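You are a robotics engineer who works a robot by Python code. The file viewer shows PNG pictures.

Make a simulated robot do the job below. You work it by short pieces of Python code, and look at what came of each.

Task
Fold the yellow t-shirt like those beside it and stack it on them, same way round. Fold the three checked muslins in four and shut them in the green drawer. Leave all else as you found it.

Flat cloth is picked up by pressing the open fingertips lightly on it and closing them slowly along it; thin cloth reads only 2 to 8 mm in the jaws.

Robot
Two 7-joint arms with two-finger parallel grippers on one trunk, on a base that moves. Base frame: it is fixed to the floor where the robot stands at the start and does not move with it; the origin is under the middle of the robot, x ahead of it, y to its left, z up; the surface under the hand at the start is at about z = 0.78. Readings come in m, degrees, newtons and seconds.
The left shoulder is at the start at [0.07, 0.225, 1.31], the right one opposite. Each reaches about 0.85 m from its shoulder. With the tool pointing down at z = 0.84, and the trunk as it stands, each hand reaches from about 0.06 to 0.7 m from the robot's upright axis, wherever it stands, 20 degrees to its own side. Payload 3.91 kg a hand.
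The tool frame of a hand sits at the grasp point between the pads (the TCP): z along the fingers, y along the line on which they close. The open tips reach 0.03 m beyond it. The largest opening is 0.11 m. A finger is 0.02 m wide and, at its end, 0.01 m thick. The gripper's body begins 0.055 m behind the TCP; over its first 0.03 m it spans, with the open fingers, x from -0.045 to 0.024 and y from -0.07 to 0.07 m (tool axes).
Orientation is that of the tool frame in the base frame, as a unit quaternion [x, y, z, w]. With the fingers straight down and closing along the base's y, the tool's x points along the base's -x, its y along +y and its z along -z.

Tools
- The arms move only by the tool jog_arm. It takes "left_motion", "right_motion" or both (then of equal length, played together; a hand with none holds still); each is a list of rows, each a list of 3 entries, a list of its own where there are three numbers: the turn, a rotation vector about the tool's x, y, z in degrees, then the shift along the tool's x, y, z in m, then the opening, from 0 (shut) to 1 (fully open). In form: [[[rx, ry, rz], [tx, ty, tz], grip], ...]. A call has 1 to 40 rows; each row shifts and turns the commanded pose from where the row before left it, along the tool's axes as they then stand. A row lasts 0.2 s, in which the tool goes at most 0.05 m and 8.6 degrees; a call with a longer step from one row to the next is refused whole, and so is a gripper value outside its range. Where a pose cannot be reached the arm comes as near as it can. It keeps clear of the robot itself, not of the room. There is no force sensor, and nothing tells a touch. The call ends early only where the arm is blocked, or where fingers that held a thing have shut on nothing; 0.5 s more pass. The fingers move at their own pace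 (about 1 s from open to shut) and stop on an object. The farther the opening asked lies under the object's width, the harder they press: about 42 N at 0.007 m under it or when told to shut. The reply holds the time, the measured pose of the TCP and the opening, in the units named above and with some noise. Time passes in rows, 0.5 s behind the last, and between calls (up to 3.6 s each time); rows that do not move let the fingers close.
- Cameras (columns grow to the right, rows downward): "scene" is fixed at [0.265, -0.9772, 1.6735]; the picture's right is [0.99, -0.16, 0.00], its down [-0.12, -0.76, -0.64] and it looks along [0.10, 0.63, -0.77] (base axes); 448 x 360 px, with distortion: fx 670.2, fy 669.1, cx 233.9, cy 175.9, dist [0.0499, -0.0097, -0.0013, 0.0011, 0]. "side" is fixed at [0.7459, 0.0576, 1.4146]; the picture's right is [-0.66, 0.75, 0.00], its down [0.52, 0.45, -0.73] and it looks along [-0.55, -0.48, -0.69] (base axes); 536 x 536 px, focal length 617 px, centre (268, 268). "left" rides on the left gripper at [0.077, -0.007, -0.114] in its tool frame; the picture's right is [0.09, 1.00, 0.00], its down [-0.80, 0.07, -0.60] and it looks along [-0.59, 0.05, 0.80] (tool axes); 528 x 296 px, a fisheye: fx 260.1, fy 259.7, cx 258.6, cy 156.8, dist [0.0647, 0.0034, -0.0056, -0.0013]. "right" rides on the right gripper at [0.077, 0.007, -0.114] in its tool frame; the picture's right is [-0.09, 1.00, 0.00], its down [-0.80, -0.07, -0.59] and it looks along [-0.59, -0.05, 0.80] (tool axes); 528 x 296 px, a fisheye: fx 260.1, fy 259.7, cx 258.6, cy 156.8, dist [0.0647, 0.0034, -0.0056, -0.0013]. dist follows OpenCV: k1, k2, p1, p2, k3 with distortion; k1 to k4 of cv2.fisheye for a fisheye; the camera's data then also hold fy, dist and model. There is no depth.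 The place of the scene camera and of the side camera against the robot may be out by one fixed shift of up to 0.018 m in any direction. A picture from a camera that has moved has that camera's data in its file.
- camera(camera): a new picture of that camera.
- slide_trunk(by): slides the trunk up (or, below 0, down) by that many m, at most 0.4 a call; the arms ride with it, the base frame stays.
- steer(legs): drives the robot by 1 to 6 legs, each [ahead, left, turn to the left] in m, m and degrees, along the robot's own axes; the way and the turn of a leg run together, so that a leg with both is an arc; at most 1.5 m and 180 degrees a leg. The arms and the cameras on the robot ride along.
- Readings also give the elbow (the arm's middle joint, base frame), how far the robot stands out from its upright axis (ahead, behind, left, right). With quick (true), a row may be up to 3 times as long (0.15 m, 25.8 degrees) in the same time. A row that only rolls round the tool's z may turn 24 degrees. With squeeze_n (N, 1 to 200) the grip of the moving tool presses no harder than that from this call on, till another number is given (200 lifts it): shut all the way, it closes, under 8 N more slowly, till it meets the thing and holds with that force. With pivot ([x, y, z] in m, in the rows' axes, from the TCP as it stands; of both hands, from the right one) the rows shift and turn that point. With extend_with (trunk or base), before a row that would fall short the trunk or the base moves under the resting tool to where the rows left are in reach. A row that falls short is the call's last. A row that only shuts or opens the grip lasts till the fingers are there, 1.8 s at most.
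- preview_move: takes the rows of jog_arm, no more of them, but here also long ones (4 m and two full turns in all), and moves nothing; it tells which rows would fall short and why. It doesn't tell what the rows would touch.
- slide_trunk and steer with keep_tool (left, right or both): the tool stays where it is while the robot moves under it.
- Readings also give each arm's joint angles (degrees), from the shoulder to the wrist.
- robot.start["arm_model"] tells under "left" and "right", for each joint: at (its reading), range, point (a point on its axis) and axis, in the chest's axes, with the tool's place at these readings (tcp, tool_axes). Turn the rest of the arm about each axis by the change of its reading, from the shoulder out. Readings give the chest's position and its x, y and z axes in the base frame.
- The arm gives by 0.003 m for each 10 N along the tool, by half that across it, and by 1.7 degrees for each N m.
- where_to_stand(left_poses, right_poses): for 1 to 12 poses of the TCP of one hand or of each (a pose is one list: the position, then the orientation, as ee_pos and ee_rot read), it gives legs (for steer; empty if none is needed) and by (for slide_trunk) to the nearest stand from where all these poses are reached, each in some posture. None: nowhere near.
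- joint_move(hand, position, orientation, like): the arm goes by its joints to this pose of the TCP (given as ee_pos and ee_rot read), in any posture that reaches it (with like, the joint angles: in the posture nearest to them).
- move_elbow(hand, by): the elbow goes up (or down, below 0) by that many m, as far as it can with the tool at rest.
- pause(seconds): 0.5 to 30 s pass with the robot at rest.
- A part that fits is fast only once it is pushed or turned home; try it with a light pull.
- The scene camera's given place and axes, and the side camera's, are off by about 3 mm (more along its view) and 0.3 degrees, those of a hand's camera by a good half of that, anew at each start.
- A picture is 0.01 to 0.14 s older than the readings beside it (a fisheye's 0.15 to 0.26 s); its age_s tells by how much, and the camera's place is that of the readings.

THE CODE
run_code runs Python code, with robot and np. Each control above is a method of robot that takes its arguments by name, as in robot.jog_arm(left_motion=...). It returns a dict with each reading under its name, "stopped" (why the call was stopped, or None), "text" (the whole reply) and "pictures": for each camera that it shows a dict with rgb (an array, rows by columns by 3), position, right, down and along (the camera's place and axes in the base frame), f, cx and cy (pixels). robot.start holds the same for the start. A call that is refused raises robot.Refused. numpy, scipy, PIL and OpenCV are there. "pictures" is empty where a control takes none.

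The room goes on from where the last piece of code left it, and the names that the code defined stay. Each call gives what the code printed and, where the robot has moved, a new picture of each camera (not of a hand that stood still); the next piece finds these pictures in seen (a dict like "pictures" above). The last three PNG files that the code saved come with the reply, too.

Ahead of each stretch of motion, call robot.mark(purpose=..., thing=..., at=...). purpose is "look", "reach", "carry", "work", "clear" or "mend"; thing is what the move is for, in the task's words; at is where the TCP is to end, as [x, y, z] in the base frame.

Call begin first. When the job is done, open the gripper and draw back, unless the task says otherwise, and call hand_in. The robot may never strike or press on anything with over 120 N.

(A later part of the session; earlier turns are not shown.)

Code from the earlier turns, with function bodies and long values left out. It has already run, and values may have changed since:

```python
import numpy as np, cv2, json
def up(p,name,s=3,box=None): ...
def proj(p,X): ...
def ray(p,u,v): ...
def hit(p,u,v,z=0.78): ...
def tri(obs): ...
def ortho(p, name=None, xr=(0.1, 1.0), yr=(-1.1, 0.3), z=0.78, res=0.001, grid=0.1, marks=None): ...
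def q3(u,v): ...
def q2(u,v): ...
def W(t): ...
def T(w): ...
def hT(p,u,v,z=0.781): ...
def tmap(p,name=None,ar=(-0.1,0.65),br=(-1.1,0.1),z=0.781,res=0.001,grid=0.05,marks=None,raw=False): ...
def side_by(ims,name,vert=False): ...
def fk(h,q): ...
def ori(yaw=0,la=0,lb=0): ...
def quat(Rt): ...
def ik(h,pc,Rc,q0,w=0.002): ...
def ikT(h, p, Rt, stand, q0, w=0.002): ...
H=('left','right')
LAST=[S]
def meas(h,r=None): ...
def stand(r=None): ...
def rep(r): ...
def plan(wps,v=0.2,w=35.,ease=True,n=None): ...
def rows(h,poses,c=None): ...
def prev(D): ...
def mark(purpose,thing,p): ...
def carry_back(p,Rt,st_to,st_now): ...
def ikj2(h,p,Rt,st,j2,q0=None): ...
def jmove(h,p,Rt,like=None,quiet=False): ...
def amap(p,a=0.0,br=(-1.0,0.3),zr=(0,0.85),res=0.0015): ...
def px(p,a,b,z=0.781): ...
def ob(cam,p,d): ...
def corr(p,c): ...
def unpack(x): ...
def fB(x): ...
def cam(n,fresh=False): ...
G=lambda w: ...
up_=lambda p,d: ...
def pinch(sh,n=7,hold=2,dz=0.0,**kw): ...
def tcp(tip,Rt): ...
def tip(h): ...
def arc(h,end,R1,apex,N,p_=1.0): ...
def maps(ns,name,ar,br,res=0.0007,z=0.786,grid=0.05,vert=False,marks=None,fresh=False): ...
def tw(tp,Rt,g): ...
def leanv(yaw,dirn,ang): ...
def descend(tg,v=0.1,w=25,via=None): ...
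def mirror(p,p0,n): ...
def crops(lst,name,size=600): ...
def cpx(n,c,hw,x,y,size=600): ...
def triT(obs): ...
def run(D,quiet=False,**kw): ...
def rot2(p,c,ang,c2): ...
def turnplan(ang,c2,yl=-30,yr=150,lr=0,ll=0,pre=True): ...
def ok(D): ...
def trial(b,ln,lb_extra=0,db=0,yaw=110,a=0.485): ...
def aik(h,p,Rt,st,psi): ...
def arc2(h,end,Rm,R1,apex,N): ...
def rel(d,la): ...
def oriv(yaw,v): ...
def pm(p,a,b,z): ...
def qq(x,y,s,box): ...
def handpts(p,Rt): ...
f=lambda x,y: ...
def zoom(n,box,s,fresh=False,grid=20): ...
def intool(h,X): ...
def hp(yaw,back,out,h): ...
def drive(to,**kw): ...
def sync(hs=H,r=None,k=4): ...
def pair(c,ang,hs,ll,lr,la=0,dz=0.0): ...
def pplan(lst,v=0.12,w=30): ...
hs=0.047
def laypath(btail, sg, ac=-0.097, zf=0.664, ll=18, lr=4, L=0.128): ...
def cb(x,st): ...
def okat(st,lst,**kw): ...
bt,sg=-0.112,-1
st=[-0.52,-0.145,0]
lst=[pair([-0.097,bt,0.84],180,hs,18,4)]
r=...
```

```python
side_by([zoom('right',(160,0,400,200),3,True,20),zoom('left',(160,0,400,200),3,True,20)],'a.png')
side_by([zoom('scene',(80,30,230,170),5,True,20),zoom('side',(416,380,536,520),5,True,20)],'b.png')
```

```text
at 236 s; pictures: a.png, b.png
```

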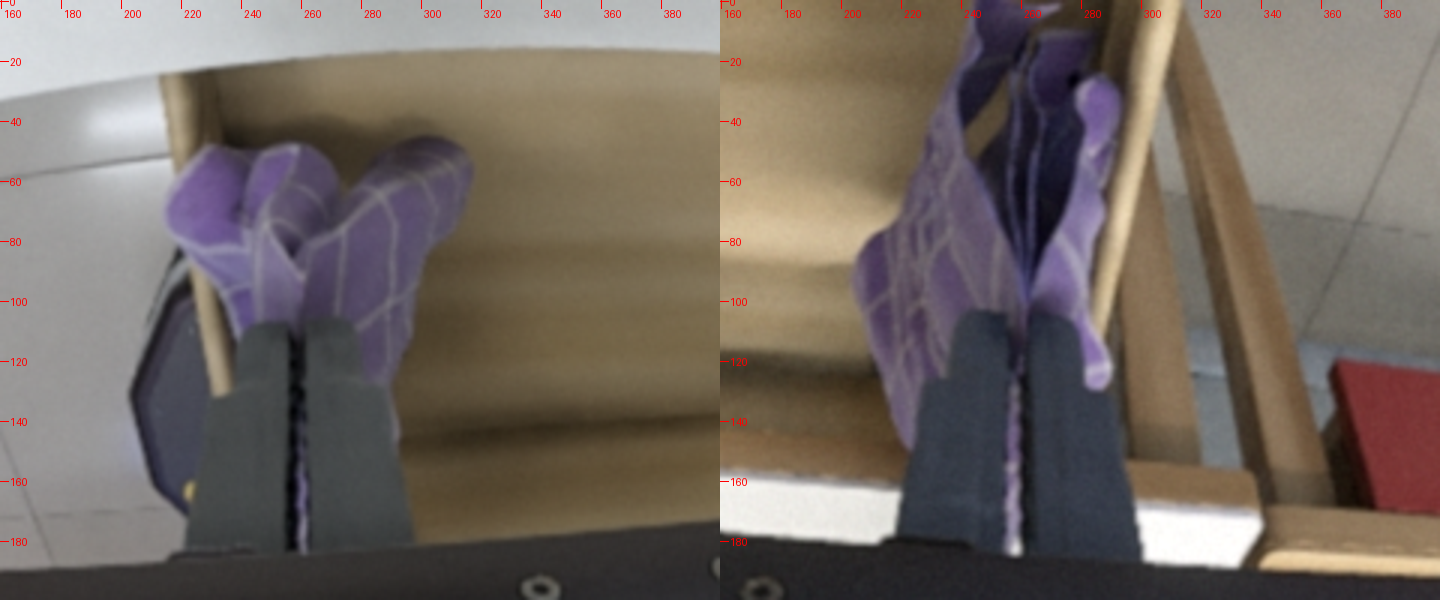

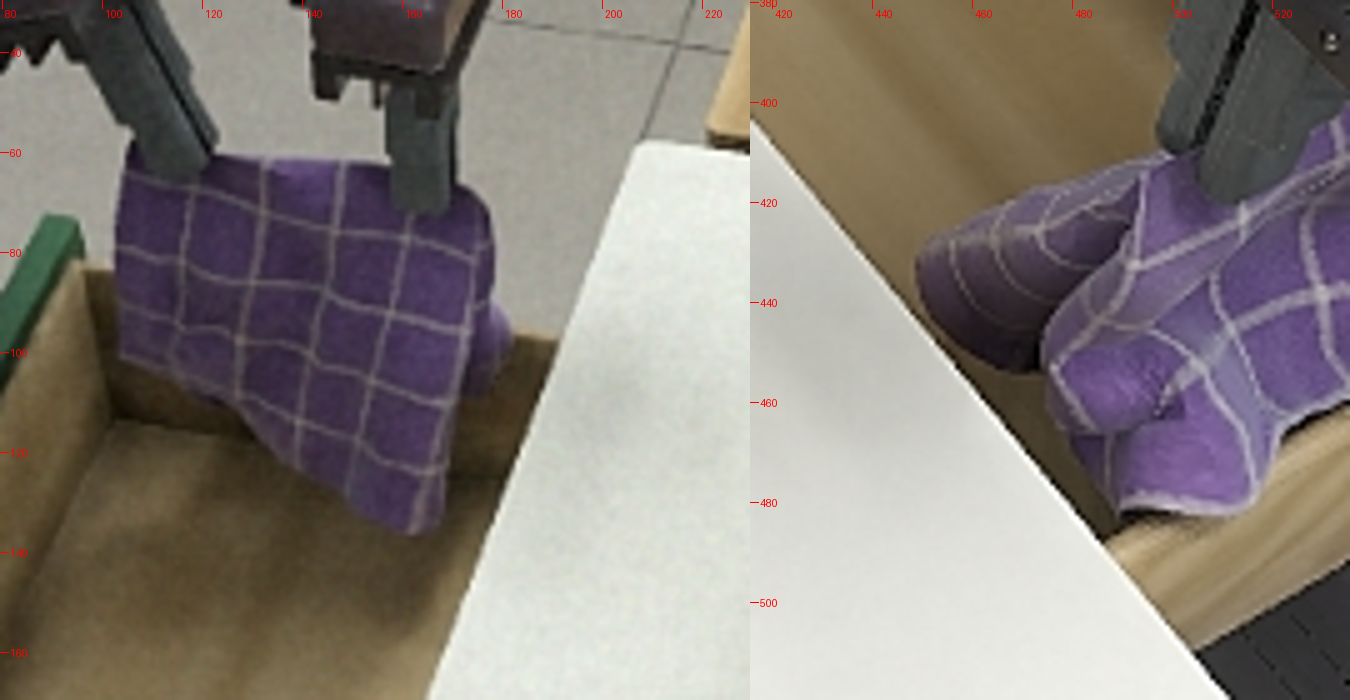

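```python
D=pplan([pair([-0.097,-0.138,0.846],180,hs,18,4),pair([-0.097,-0.14,0.825],180,hs,18,4),pair([-0.097,-0.132,0.805],180,hs,18,4)],v=0.08); r=ok(D); print(r)
if r[0]: run(D)
side_by([zoom('right',(160,0,400,200),3,True,20),zoom('left',(160,0,400,200),3,True,20)],'a.png')
side_by([zoom('scene',(80,50,230,190),5,True,20),zoom('side',(416,380,536,520),5,True,20)],'b.png')
```

```text
(True, 'every row is in reach')
left T [-0.1533 -0.133   0.8335] err mm [-0. -1. -0.] rot 0.3 w 0.0028 q [4, 18, -60, 106, 24, -82, 37] elb [-0.42  0.16  1.02]
right T [-0.0476 -0.1332  0.835 ] err mm [ 0.3 -1.2  0.1] rot 0.2 w 0.0017 q [80, 0, -119, 65, -61, 6, -22] elb [-0.16 -0.35  1.24]
t 237.6 stand [np.float64(-0.5209), np.float64(-0.1436), np.float64(-0.3), 1.3058]
at 238 s; pictures: scene, right, left, side, a.png, b.png
```

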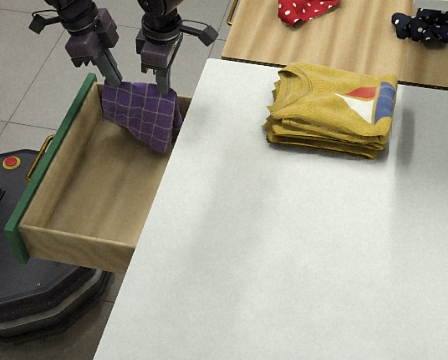

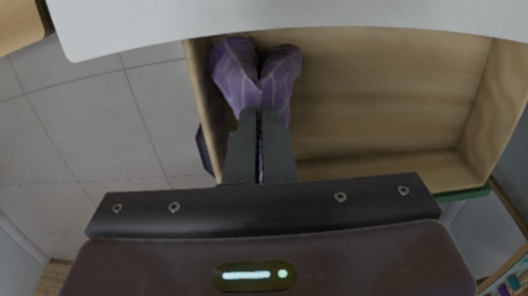

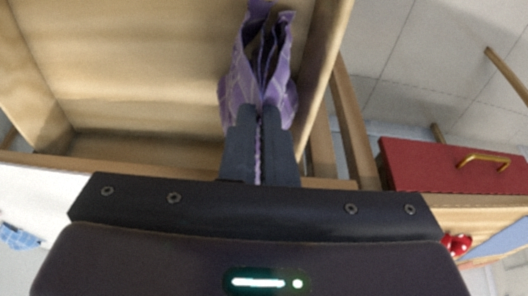

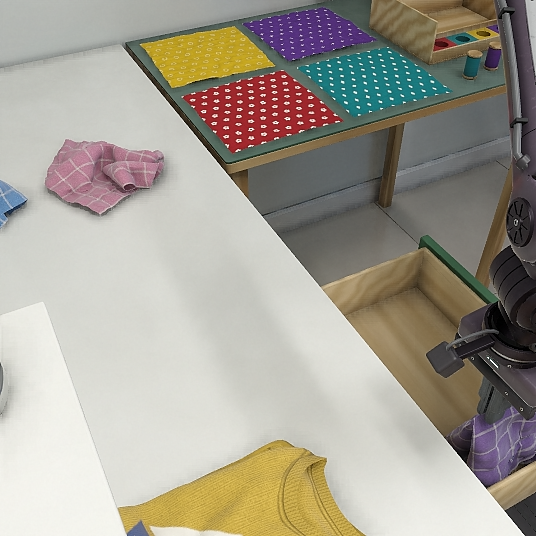

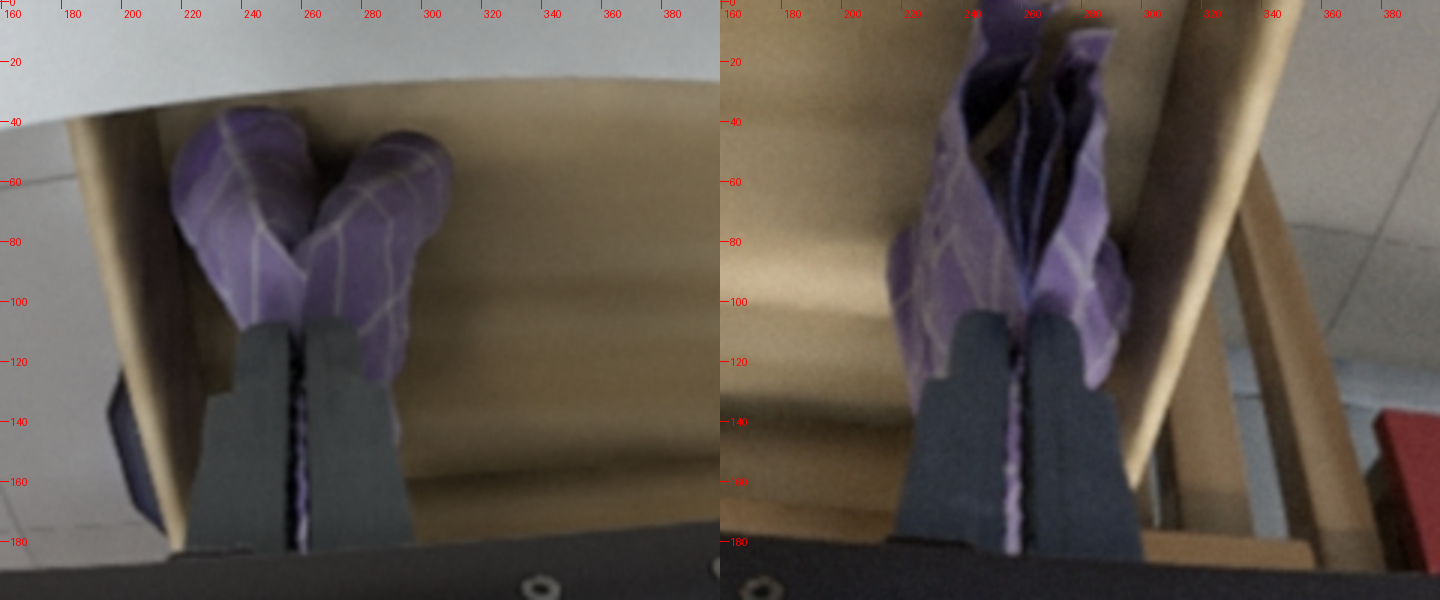

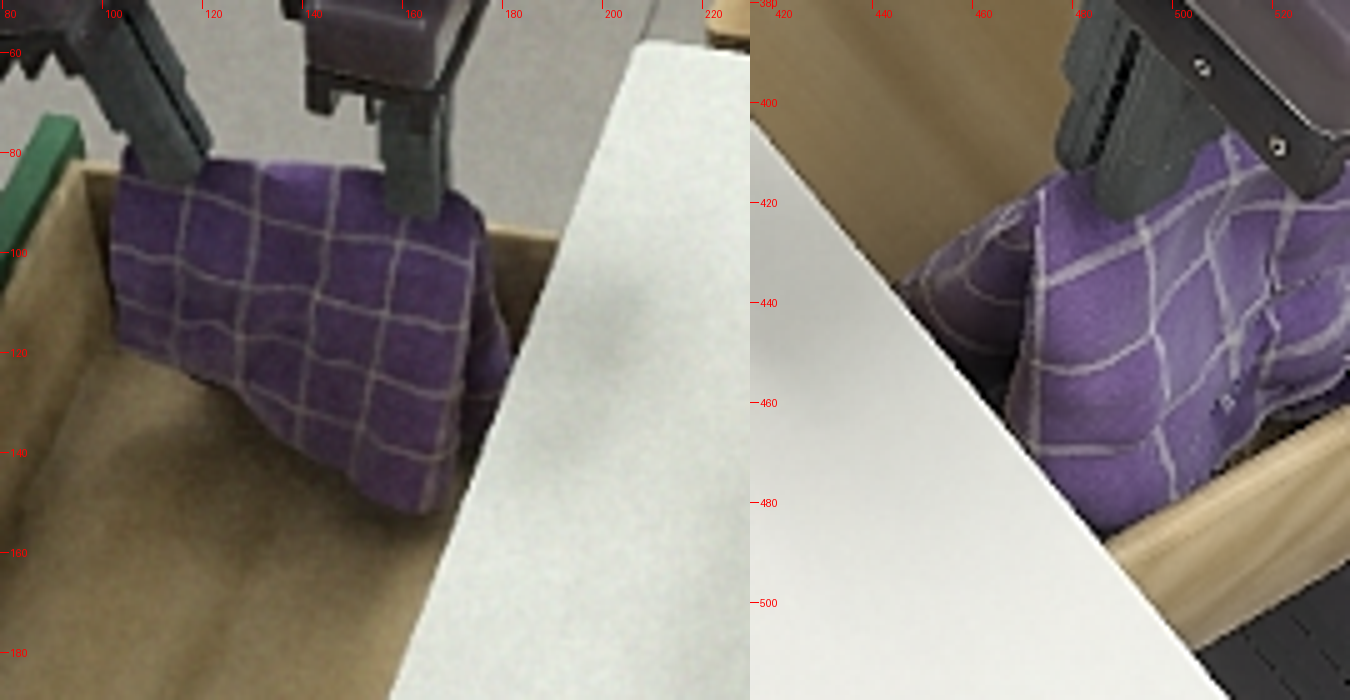

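```python
cr,cl,cs,cd=[cam(n,True) for n in('right','left','scene','side')]
side_by([zoom(cr,(420,110,520,210),6,False,10),zoom(cd,(380,240,480,340),6,False,10)],'a.png')
print(triT([(cr,457,148),(cd,418,287)]))
print('lead tail',triT([(cr,309,55),(cs,163,152)]))
print('near corner',triT([(cl,247,0),(cs,104,119)]))
```

```text
(array([-0.1916, -0.4247,  0.6887]), array([0.0023, 0.0023]))
lead tail (array([-0.0482, -0.1881,  0.6845]), array([0.0008, 0.0008]))
near corner (array([-0.1818, -0.1499,  0.71  ]), array([0.0012, 0.0012]))
at 238 s; pictures: a.png
```

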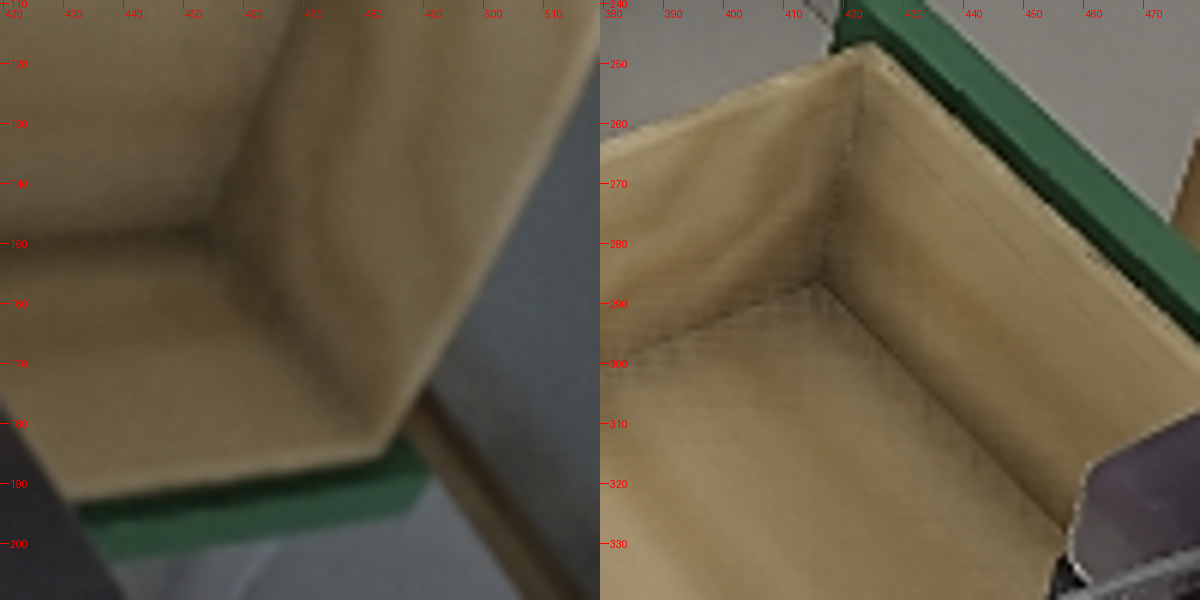

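```python
print(triT([(cr,454,148.5),(cd,416,285.5)]))
print('top',triT([(cr,481.5,184),(cd,423.5,249)]))
for z in(0.655,0.664,0.675): print(z,hT(cr,454,148.5,z),hT(cd,416,285.5,z))
# floor edge along the right wall in left cam
side_by([tmap(c,ar=(-0.26,0.06),br=(-0.5,-0.04),z=0.664,res=0.001) for c in(cr,cl,cd)],'a.png')
```

```text
(array([-0.2168, -0.4516,  0.6581]), array([0.0002, 0.0002]))
top (array([-0.2176, -0.4537,  0.7408]), array([0.0004, 0.0004]))
0.655 [-0.2193 -0.4549  0.655 ] [-0.2193 -0.4538  0.655 ]
0.664 [-0.2113 -0.4451  0.664 ] [-0.2125 -0.4472  0.664 ]
0.675 [-0.2015 -0.4333  0.675 ] [-0.2041 -0.4392  0.675 ]
at 238 s; pictures: a.png
```

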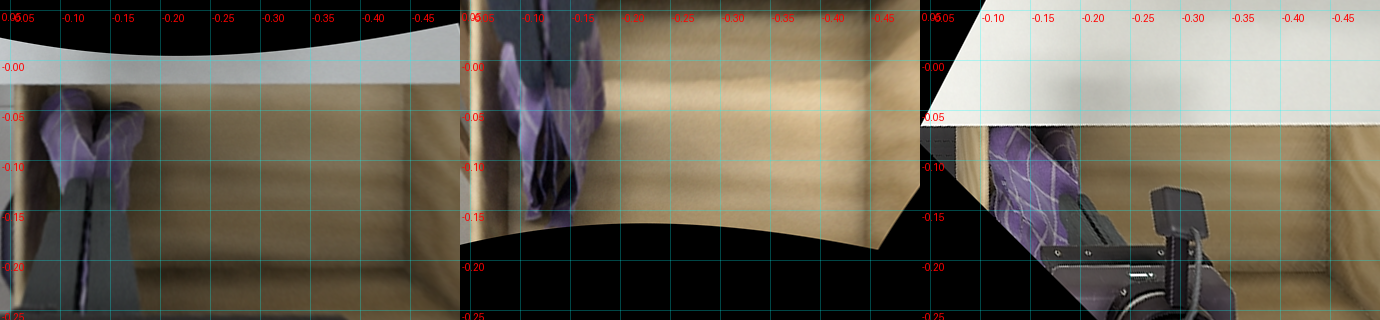

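```python
ZF=0.658
pts=[(-0.124,0.791,0),(-0.138,0.778,-1),(-0.172,0.761,-4),(-0.21,0.735,-7),(-0.245,0.705,-10),(-0.27,0.682,-12),(-0.278,0.674,-12)]
lst=[pair([-0.099,b,z],180,hs,18.5,3,la) for b,z,la in pts]
D=pplan(lst,v=0.09); r=ok(D); print(r,len(D['left']))
for k in(0,1):
    P=handpts(*lst[-1][k][:2]); print(P[:8][np.argmin(P[:8,2])].round(3),P[8:][np.argmin(P[8:,2])].round(3))
if r[0]: run(D)
side_by([zoom('right',(120,0,360,200),3,True,20),zoom('left',(160,0,400,200),3,True,20)],'a.png')
side_by([zoom('scene',(50,90,200,230),5,True,20),zoom('side',(380,330,536,500),4,True,20)],'b.png')
```

```text
(False, "left hand would fall short: row 11, 13, 14 (row 11: the arm would meet the robot's body; short by 0.017 m and 1.0 degrees; the last pose is in reach with the trunk moved by -0.25 m; with extend_with the robot looks for a place fro") 14
[-0.193 -0.363  0.731] [-0.287 -0.328  0.744]
[-0.024 -0.364  0.741] [ 0.064 -0.332  0.779]
at 238 s; pictures: scene, side, a.png, b.png
```

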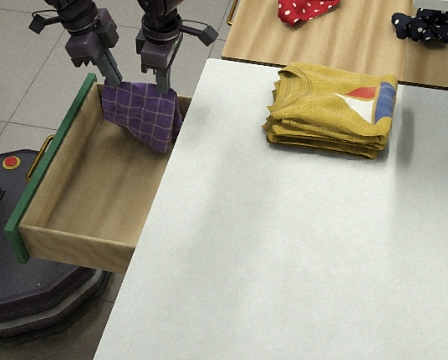

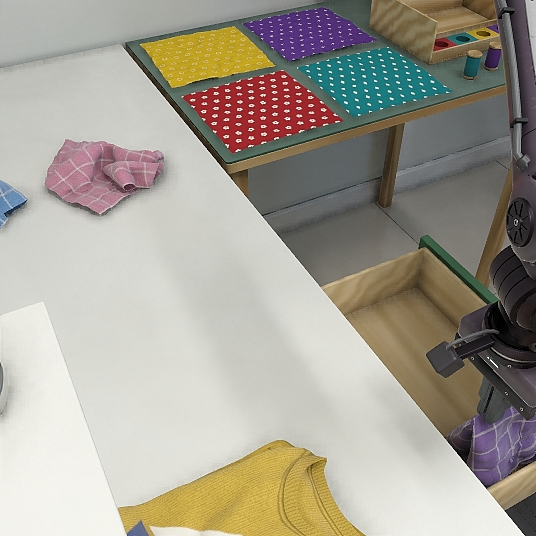

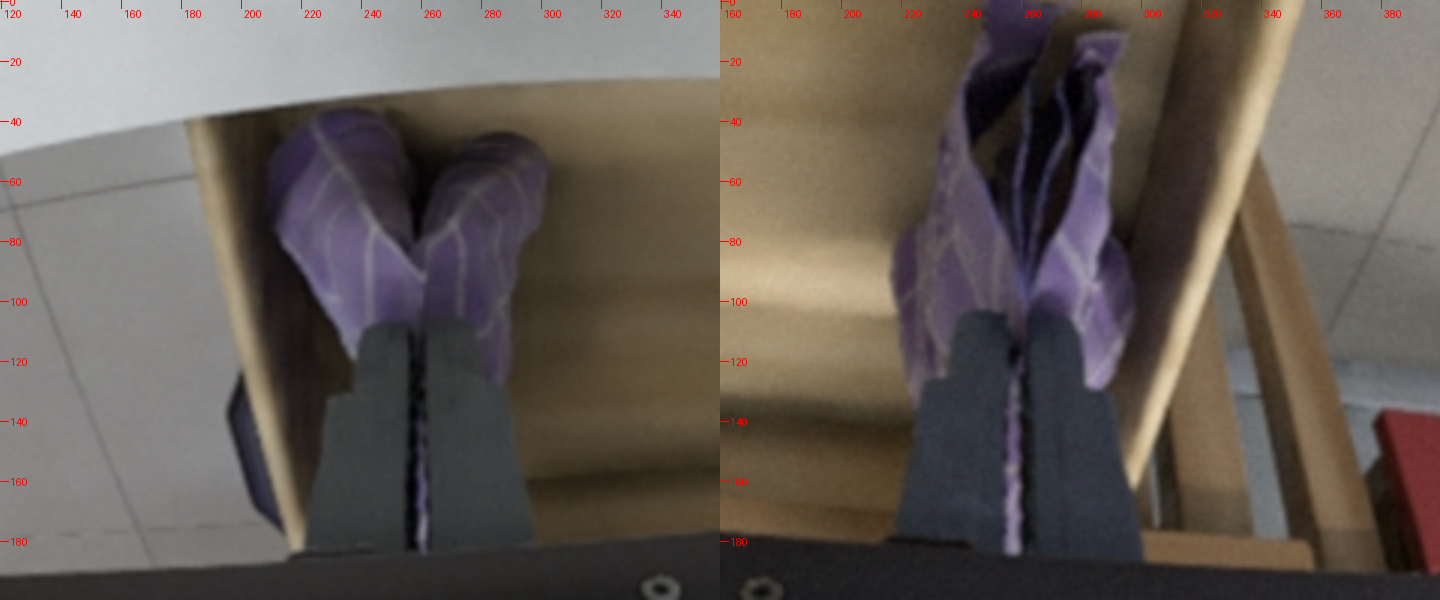

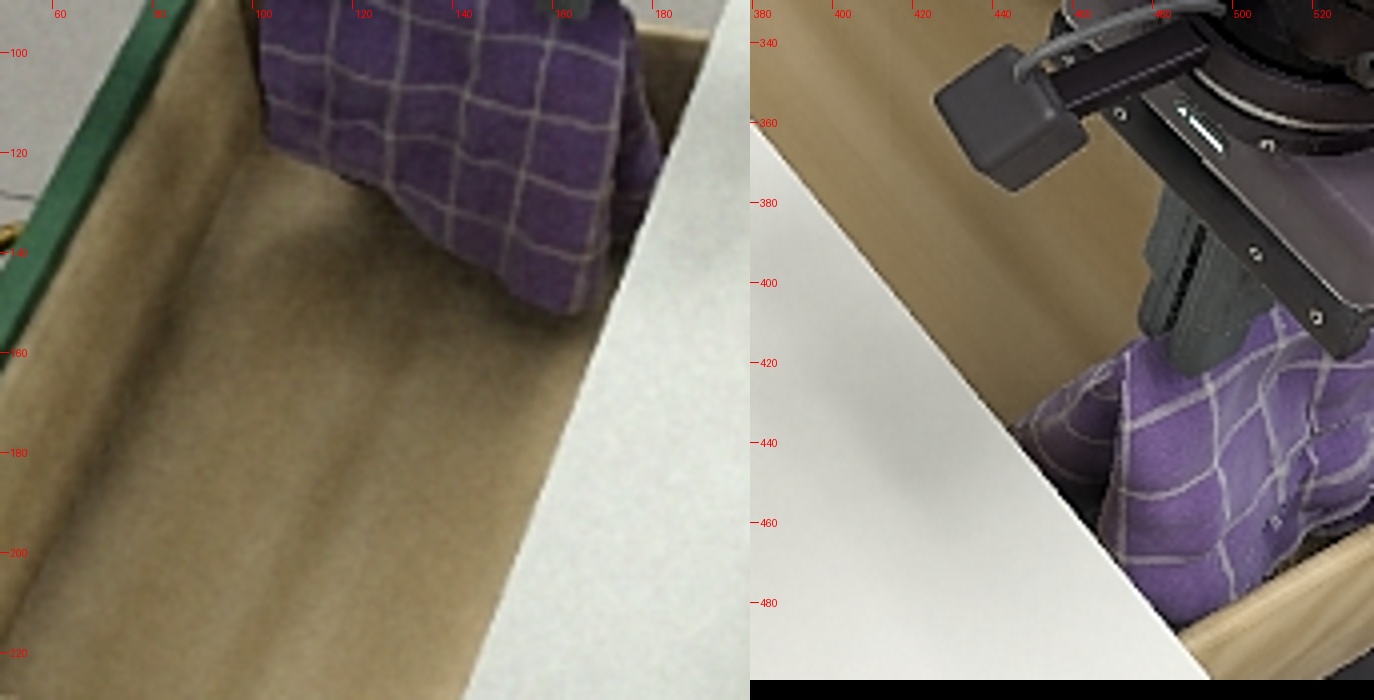

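```python
def lp(la,ll,lr,ang=180):
    pts=[(-0.124,0.791,0),(-0.138,0.778,.1),(-0.172,0.761,.35),(-0.21,0.735,.6),(-0.245,0.705,.85),(-0.27,0.682,1),(-0.278,0.674,1)]
    return [pair([-0.099,b,z],180+(ang-180)*k,hs,18+(ll-18)*k,4+(lr-4)*k,la*k) for b,z,k in pts]
for la in(-6,0,5):
  for ll,lr in((18,4),(14,6),(21,5),(11,7)):
    lst=lp(la,ll,lr)+[pair([-0.099,-0.31,0.676],180,hs,ll,lr,la),pair([-0.099,-0.31,0.76],180,hs,ll,lr,la)]
    r=ok(pplan(lst,v=0.09)); print(la,ll,lr,r[0],'' if r[0] else r[1][:130])
```

```text
-6 18 4 False left hand would fall short: row 13, 14, 15, 16 (row 13: the arm would meet the robot's body; short by 0.008 m and 0.0 degrees; no 
-6 14 6 False left hand would fall short: row 13, 14, 15, 16 (row 13: the arm would meet the robot's body; short by 0.008 m and 0.0 degrees; no 
-6 21 5 False left hand would fall short: row 14, 15, 16 (row 14: the arm would meet the robot's body; short by 0.017 m and 0.0 degrees; no clea
-6 11 7 False left hand would fall short: row 13, 14, 15, 16 (row 13: the arm would meet the robot's body; short by 0.016 m and 1.0 degrees; no 
0 18 4 False left hand would fall short: row 14, 15 (row 14: the arm would meet the robot's body; short by 0.009 m and 0.0 degrees; another pos
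0 14 6 False left hand would fall short: row 14, 15 (row 14: the arm would meet the robot's body; short by 0.017 m and 0.0 degrees; no clear po
0 21 5 False left hand would fall short: row 14, 15 (row 14: the arm would meet the robot's body; short by 0.009 m and 0.0 degrees; another pos
0 11 7 False left hand would fall short: row 14, 15 (row 14: the arm would meet the robot's body; short by 0.017 m and 0.0 degrees; no clear po
5 18 4 False left hand would fall short: row 15 (row 15: the arm would meet the robot's body; short by 0.009 m and 0.0 degrees; another posture
5 14 6 False left hand would fall short: row 15 (row 15: the arm would meet the robot's body; short by 0.018 m and 0.0 degrees; another posture
5 21 5 False left hand would fall short: row 15 (row 15: the arm would meet the robot's body; short by 0.009 m and 0.0 degrees; another posture
5 11 7 False left hand would fall short: row 15 (row 15: the arm would meet the robot's body; short by 0.018 m and 0.0 degrees; another posture
at 238 s; pictures: scene, side
```

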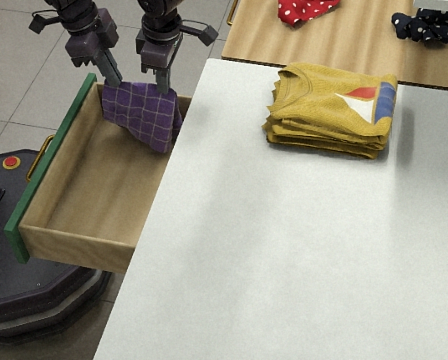

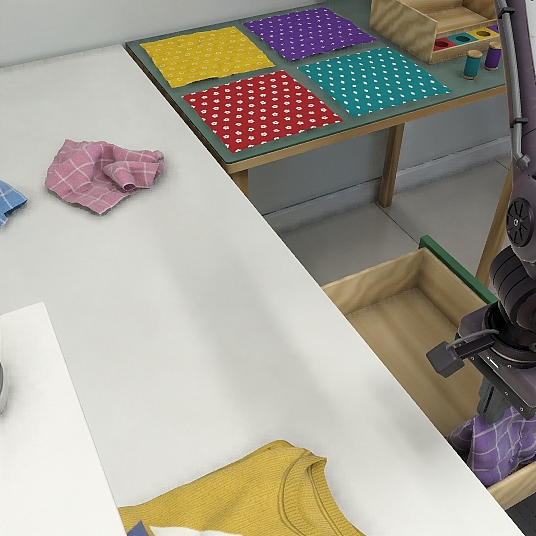

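```python
def pair2(c,ang,hs,ll,lr,al,ar):
    return pair(c,ang,hs,ll,lr,al)[0],pair(c,ang,hs,ll,lr,ar)[1]
def lp(al,ar,ll,lr,ang=180):
    pts=[(-0.124,0.791,0),(-0.138,0.778,.1),(-0.172,0.761,.35),(-0.21,0.735,.6),(-0.245,0.705,.85),(-0.27,0.682,1),(-0.278,0.674,1)]
    return [pair2([-0.099,b,z],180+(ang-180)*k,hs,18+(ll-18)*k,4+(lr-4)*k,al*k,ar*k) for b,z,k in pts]
for al,ar in((0,-8),(5,0),(5,-6),(8,0),(10,-5),(10,5)):
  for ll,lr in((19,4),):
    lst=lp(al,ar,ll,lr)+[pair2([-0.099,-0.305,0.676],180,hs,ll,lr,al,ar),pair2([-0.099,-0.305,0.70],180,hs,ll,lr,al,ar),pair2([-0.099,-0.29,0.78],180,hs,ll,lr,al,ar)]
    r=ok(pplan(lst,v=0.09)); print(al,ar,ll,lr,r[0],'' if r[0] else r[1][:130])
print(LAST[0]['trunk travel left (down, up)'])
```

```text
0 -8 19 4 False left hand would fall short: row 15, 16 (row 15: the arm would meet the robot's body; short by 0.019 m and 0.0 degrees; another pos
5 0 19 4 False left hand would fall short: row 15 (row 15: the arm would meet the robot's body; short by 0.007 m and 0.0 degrees; another posture
5 -6 19 4 True 
8 0 19 4 True 
10 -5 19 4 True 
10 5 19 4 True 
[-0.801, 0.139]
at 238 s; pictures: scene, side
```

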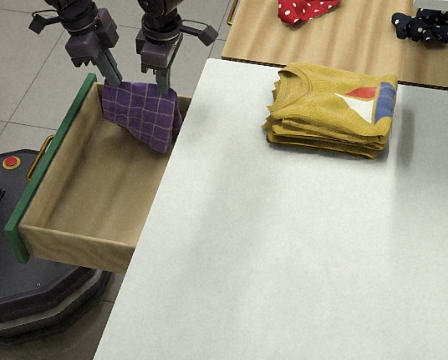

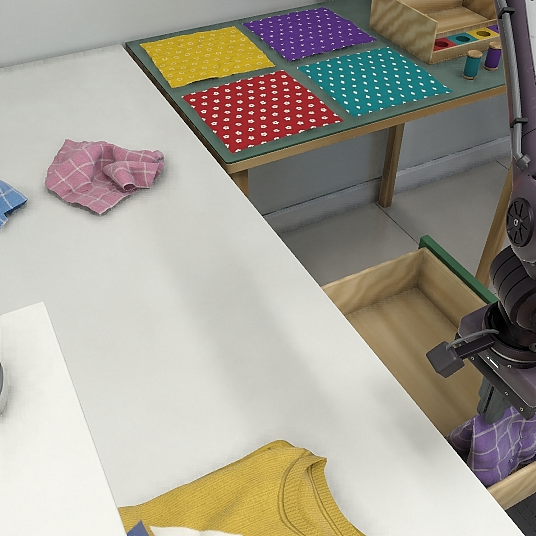

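```python
al,ar,ll,lr=7,-4,19,3
lst=lp(al,ar,ll,lr)
D=pplan(lst,v=0.09); r=ok(D); print(r,len(D['left']))
for k in(0,1):
    P=handpts(*lst[-1][k][:2]); print(P[:8][np.argmin(P[:8,2])].round(3),P[8:][np.argmin(P[8:,2])].round(3))
if r[0]: run(D)
side_by([zoom('right',(60,0,360,200),2,True,20),zoom('left',(160,0,460,200),2,True,20)],'a.png')
side_by([zoom('scene',(50,90,200,230),5,True,20),zoom('side',(380,330,536,500),4,True,20)],'b.png')
```

```text
(True, 'every row is in reach') 14
[-0.195 -0.199  0.738] [-0.288 -0.236  0.747]
[-0.024 -0.354  0.753] [ 0.064 -0.316  0.786]
left T [-0.1552 -0.2754  0.7026] err mm [ 0.6 -1.   0.5] rot 0.2 w 0.0028 q [9, -6, -64, 61, 16, -55, 51] elb [-0.39  0.03  1.02]
right T [-0.0493 -0.281   0.7041] err mm [ 1.1 -0.9  0.2] rot 0.4 w 0.0017 q [66, 16, -125, 58, -42, 4, -40] elb [-0.19 -0.43  1.18]
t 242.2 stand [np.float64(-0.5209), np.float64(-0.1436), np.float64(-0.3), 1.3066]
at 242 s; pictures: scene, right, left, side, a.png, b.png
```

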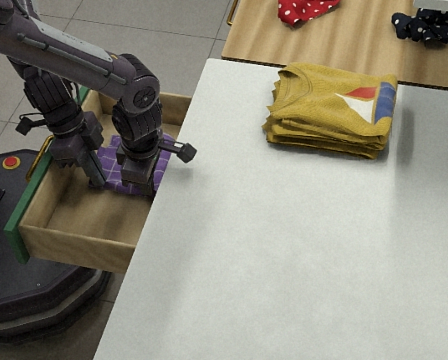

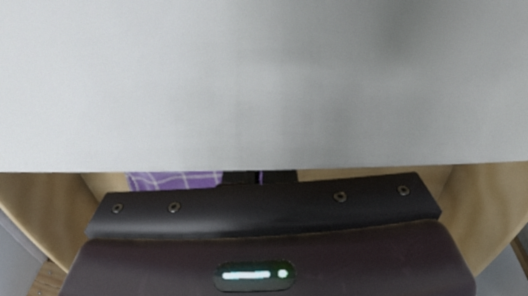

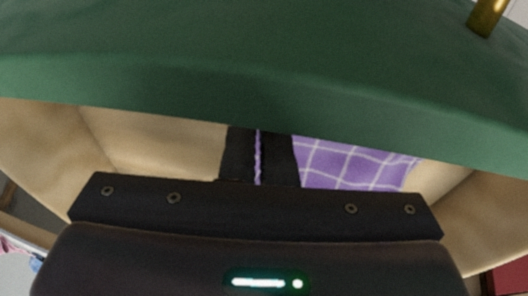

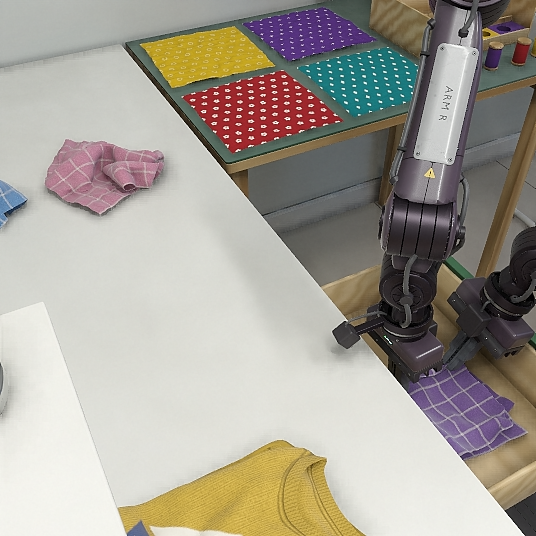

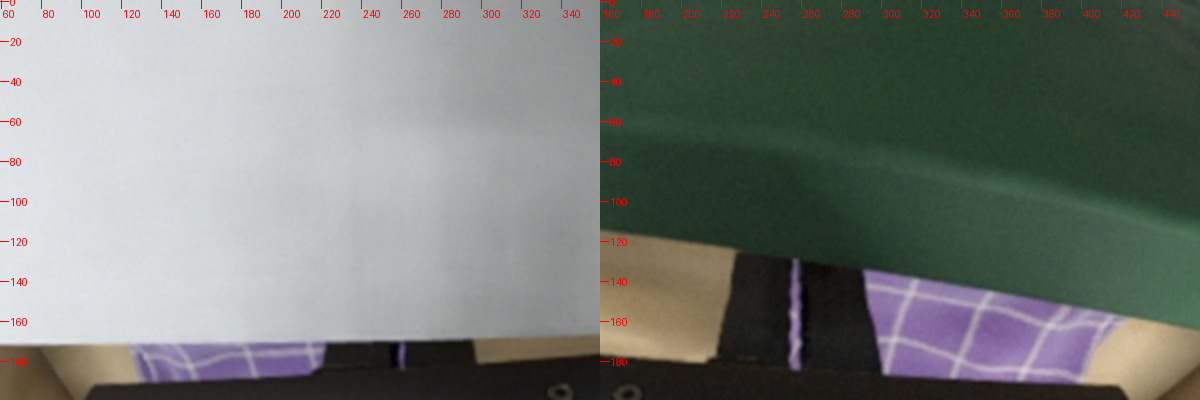

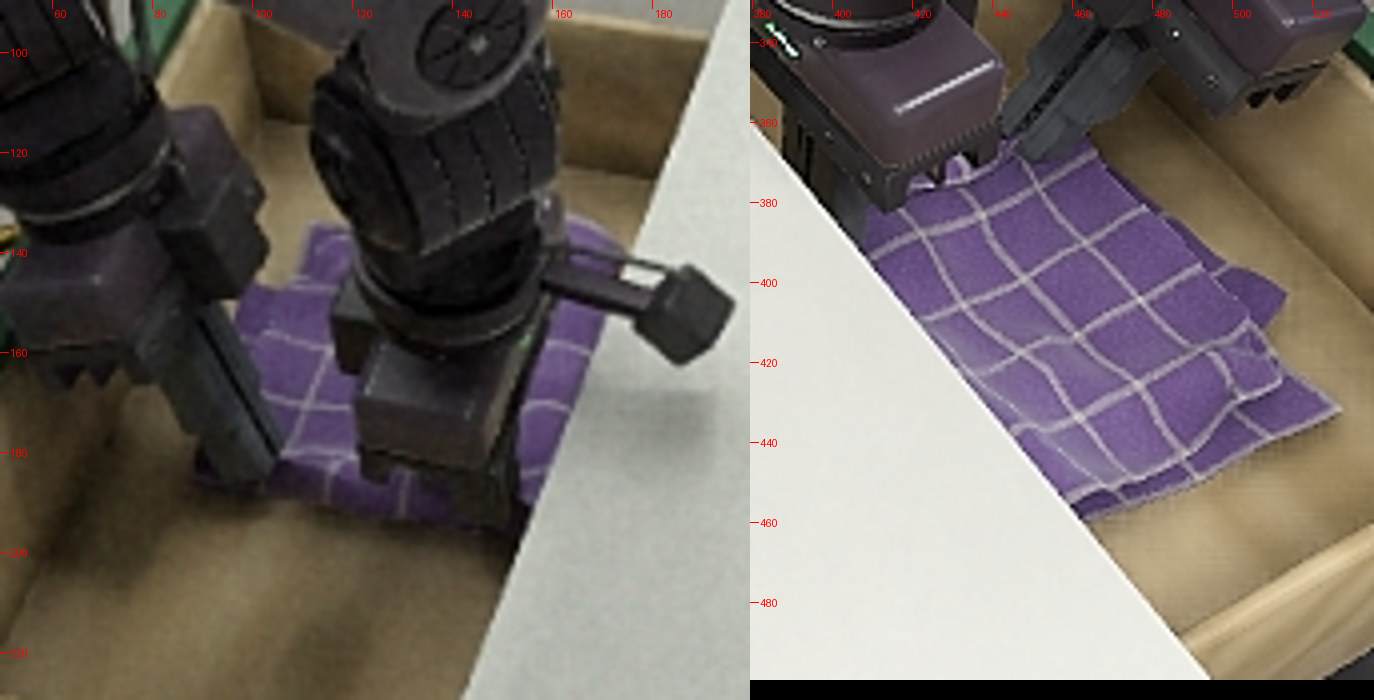

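```python
def rel(b,z,g,a=-0.099,hs_=hs): 
    L,Rr=pair2([a,b,z],180,hs_,ll,lr,al,ar); return (L[0],L[1],G(g)),(Rr[0],Rr[1],G(g))
seq=[rel(-0.279,0.672,0.008),rel(-0.281,0.670,0.015),rel(-0.284,0.669,0.02),rel(-0.288,0.669,0.02),rel(-0.294,0.670,0.02),rel(-0.301,0.673,0.02),rel(-0.305,0.683,0.02),rel(-0.303,0.705,0.02),rel(-0.295,0.74,0.02),rel(-0.283,0.78,0.02),rel(-0.27,0.815,0.02),rel(-0.262,0.835,0.02)]
D={'left':[s[0] for s in seq],'right':[s[1] for s in seq]}; r=ok(D); print(r)
if r[0]:
    mark('clear','purple muslin',[-0.099,-0.262,0.865]); run(D)
maps(['right','left','scene','side'],'a.png',(-0.23,0.03),(-0.36,-0.06),res=0.0007,z=0.668,grid=0.05)
```

```text
(True, 'every row is in reach')
left T [-0.1547 -0.259   0.8626] err mm [ 1.  -0.6 -0.5] rot 0.1 w 0.0196 q [16, 5, -63, 96, -20, -83, 85] elb [-0.36  0.09  1.02]
right T [-0.05   -0.2649  0.8646] err mm [ 0.4 -0.8 -0.3] rot 0.2 w 0.0197 q [86, 27, -118, 88, -58, 2, -30] elb [-0.18 -0.49  1.27]
t 246.8 stand [np.float64(-0.5209), np.float64(-0.1436), np.float64(-0.3), 1.3055]
at 247 s; pictures: scene, right, left, side, a.png
```

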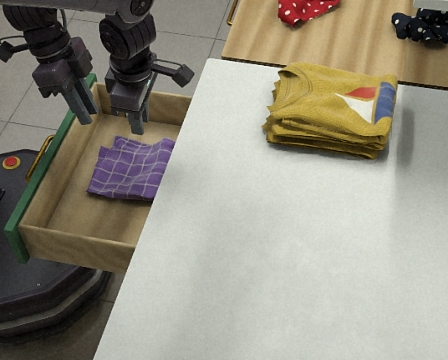

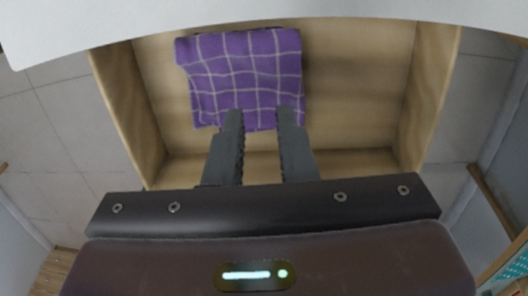

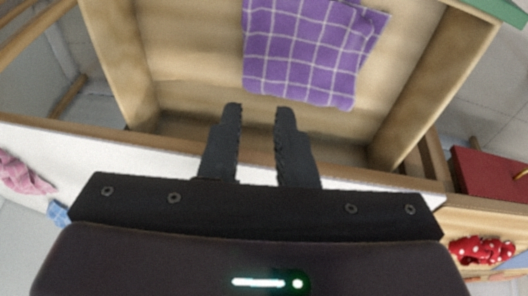

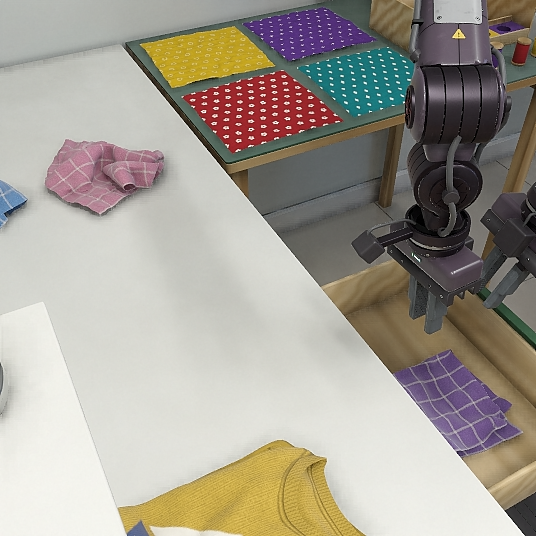

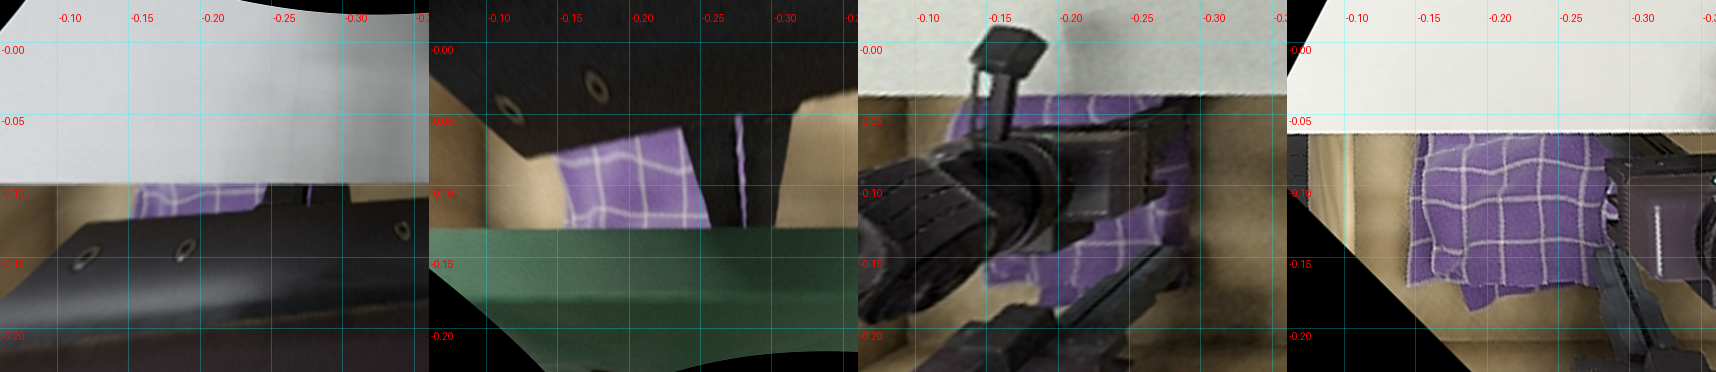

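```python
maps(['right','left','scene','side'],'a.png',(-0.22,0.02),(-0.32,-0.10),res=0.0005,z=0.666,grid=0.05,fresh=True)
side_by([zoom('scene',(75,120,185,210),7,True,20),zoom('side',(385,340,536,470),5,True,20)],'b.png')
```

```text
at 247 s; pictures: a.png, b.png
```

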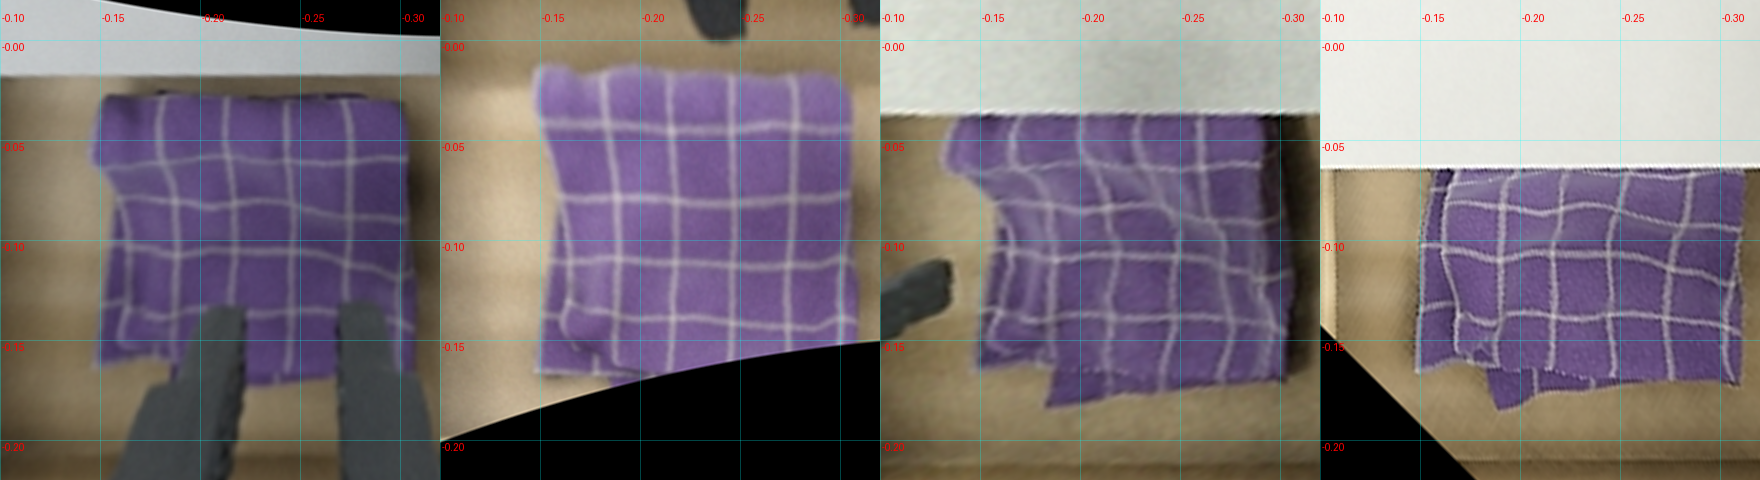

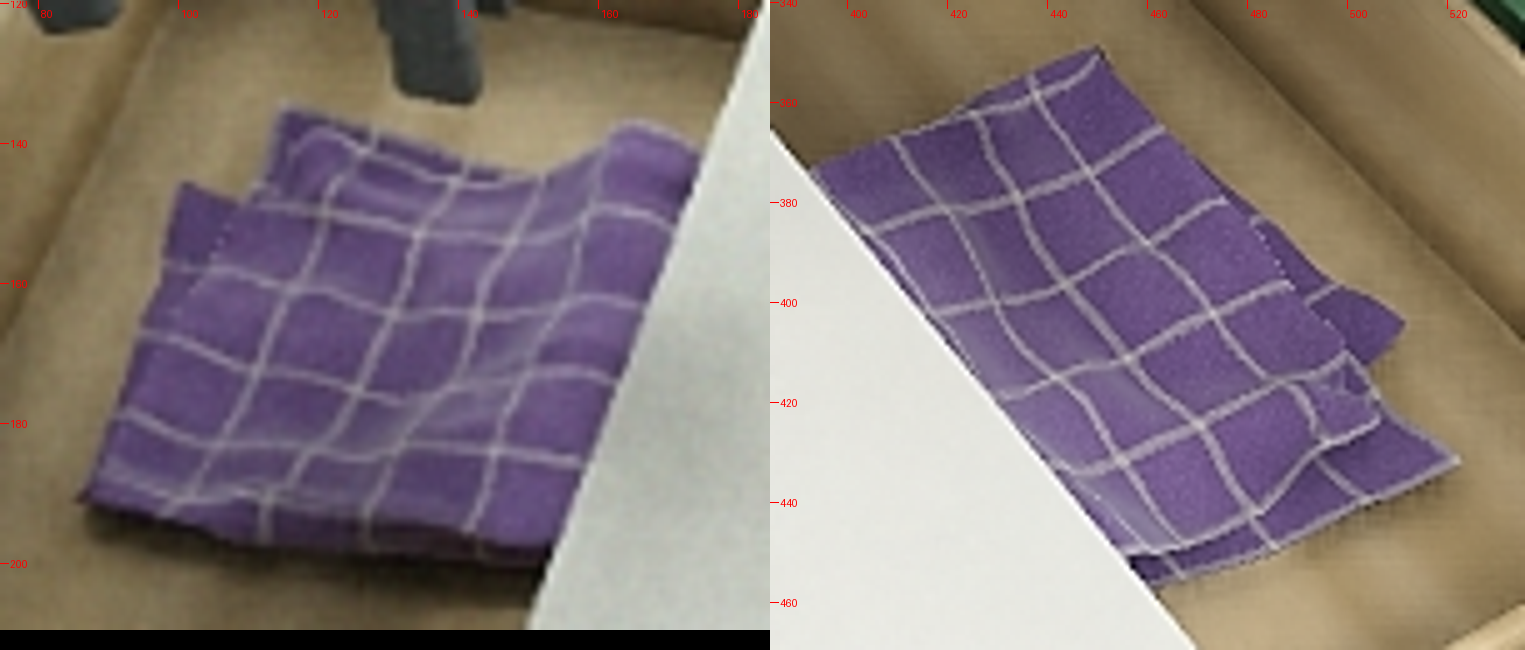

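```python
ps=[cam('side',True) for _ in range(6)]
pa=dict(ps[0]); pa['rgb']=np.mean([np.asarray(p['rgb'],float) for p in ps],0).astype(np.uint8)
side_by([zoom(pa,(30,125,180,230),8,False,10)],'a.png')
tmap(pa,'b.png',ar=(0.03,0.55),br=(-1.05,-0.65),z=0.786,res=0.0006)
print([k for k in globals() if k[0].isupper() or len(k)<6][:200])
```

```text
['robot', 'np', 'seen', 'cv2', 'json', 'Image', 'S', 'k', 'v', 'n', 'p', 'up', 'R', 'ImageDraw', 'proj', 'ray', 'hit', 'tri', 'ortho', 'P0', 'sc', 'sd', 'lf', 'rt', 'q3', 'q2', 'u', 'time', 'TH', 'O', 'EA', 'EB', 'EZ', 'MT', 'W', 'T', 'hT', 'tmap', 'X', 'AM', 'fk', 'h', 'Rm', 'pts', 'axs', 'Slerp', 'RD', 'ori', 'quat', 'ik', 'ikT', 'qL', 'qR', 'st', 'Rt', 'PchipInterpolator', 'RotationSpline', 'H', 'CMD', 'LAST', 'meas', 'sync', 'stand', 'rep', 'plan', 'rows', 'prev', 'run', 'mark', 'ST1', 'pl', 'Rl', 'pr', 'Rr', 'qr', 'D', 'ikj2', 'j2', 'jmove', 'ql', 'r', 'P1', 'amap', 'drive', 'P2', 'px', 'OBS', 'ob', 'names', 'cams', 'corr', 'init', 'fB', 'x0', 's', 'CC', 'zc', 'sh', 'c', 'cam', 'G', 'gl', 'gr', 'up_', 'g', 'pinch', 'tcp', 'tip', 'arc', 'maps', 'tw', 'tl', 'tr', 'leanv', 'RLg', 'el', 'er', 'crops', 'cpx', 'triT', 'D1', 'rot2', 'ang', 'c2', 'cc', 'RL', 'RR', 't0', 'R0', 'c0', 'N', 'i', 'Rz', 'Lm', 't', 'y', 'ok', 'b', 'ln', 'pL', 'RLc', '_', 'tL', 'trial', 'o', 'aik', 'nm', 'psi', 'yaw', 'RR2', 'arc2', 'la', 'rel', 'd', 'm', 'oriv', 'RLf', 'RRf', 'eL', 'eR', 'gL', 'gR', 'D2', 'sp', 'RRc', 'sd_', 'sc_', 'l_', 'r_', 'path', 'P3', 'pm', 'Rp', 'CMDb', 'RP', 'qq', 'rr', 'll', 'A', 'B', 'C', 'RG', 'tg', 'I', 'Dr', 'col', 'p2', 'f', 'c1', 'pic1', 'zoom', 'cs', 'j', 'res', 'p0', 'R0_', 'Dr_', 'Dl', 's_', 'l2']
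at 247 s; pictures: a.png, b.png
```

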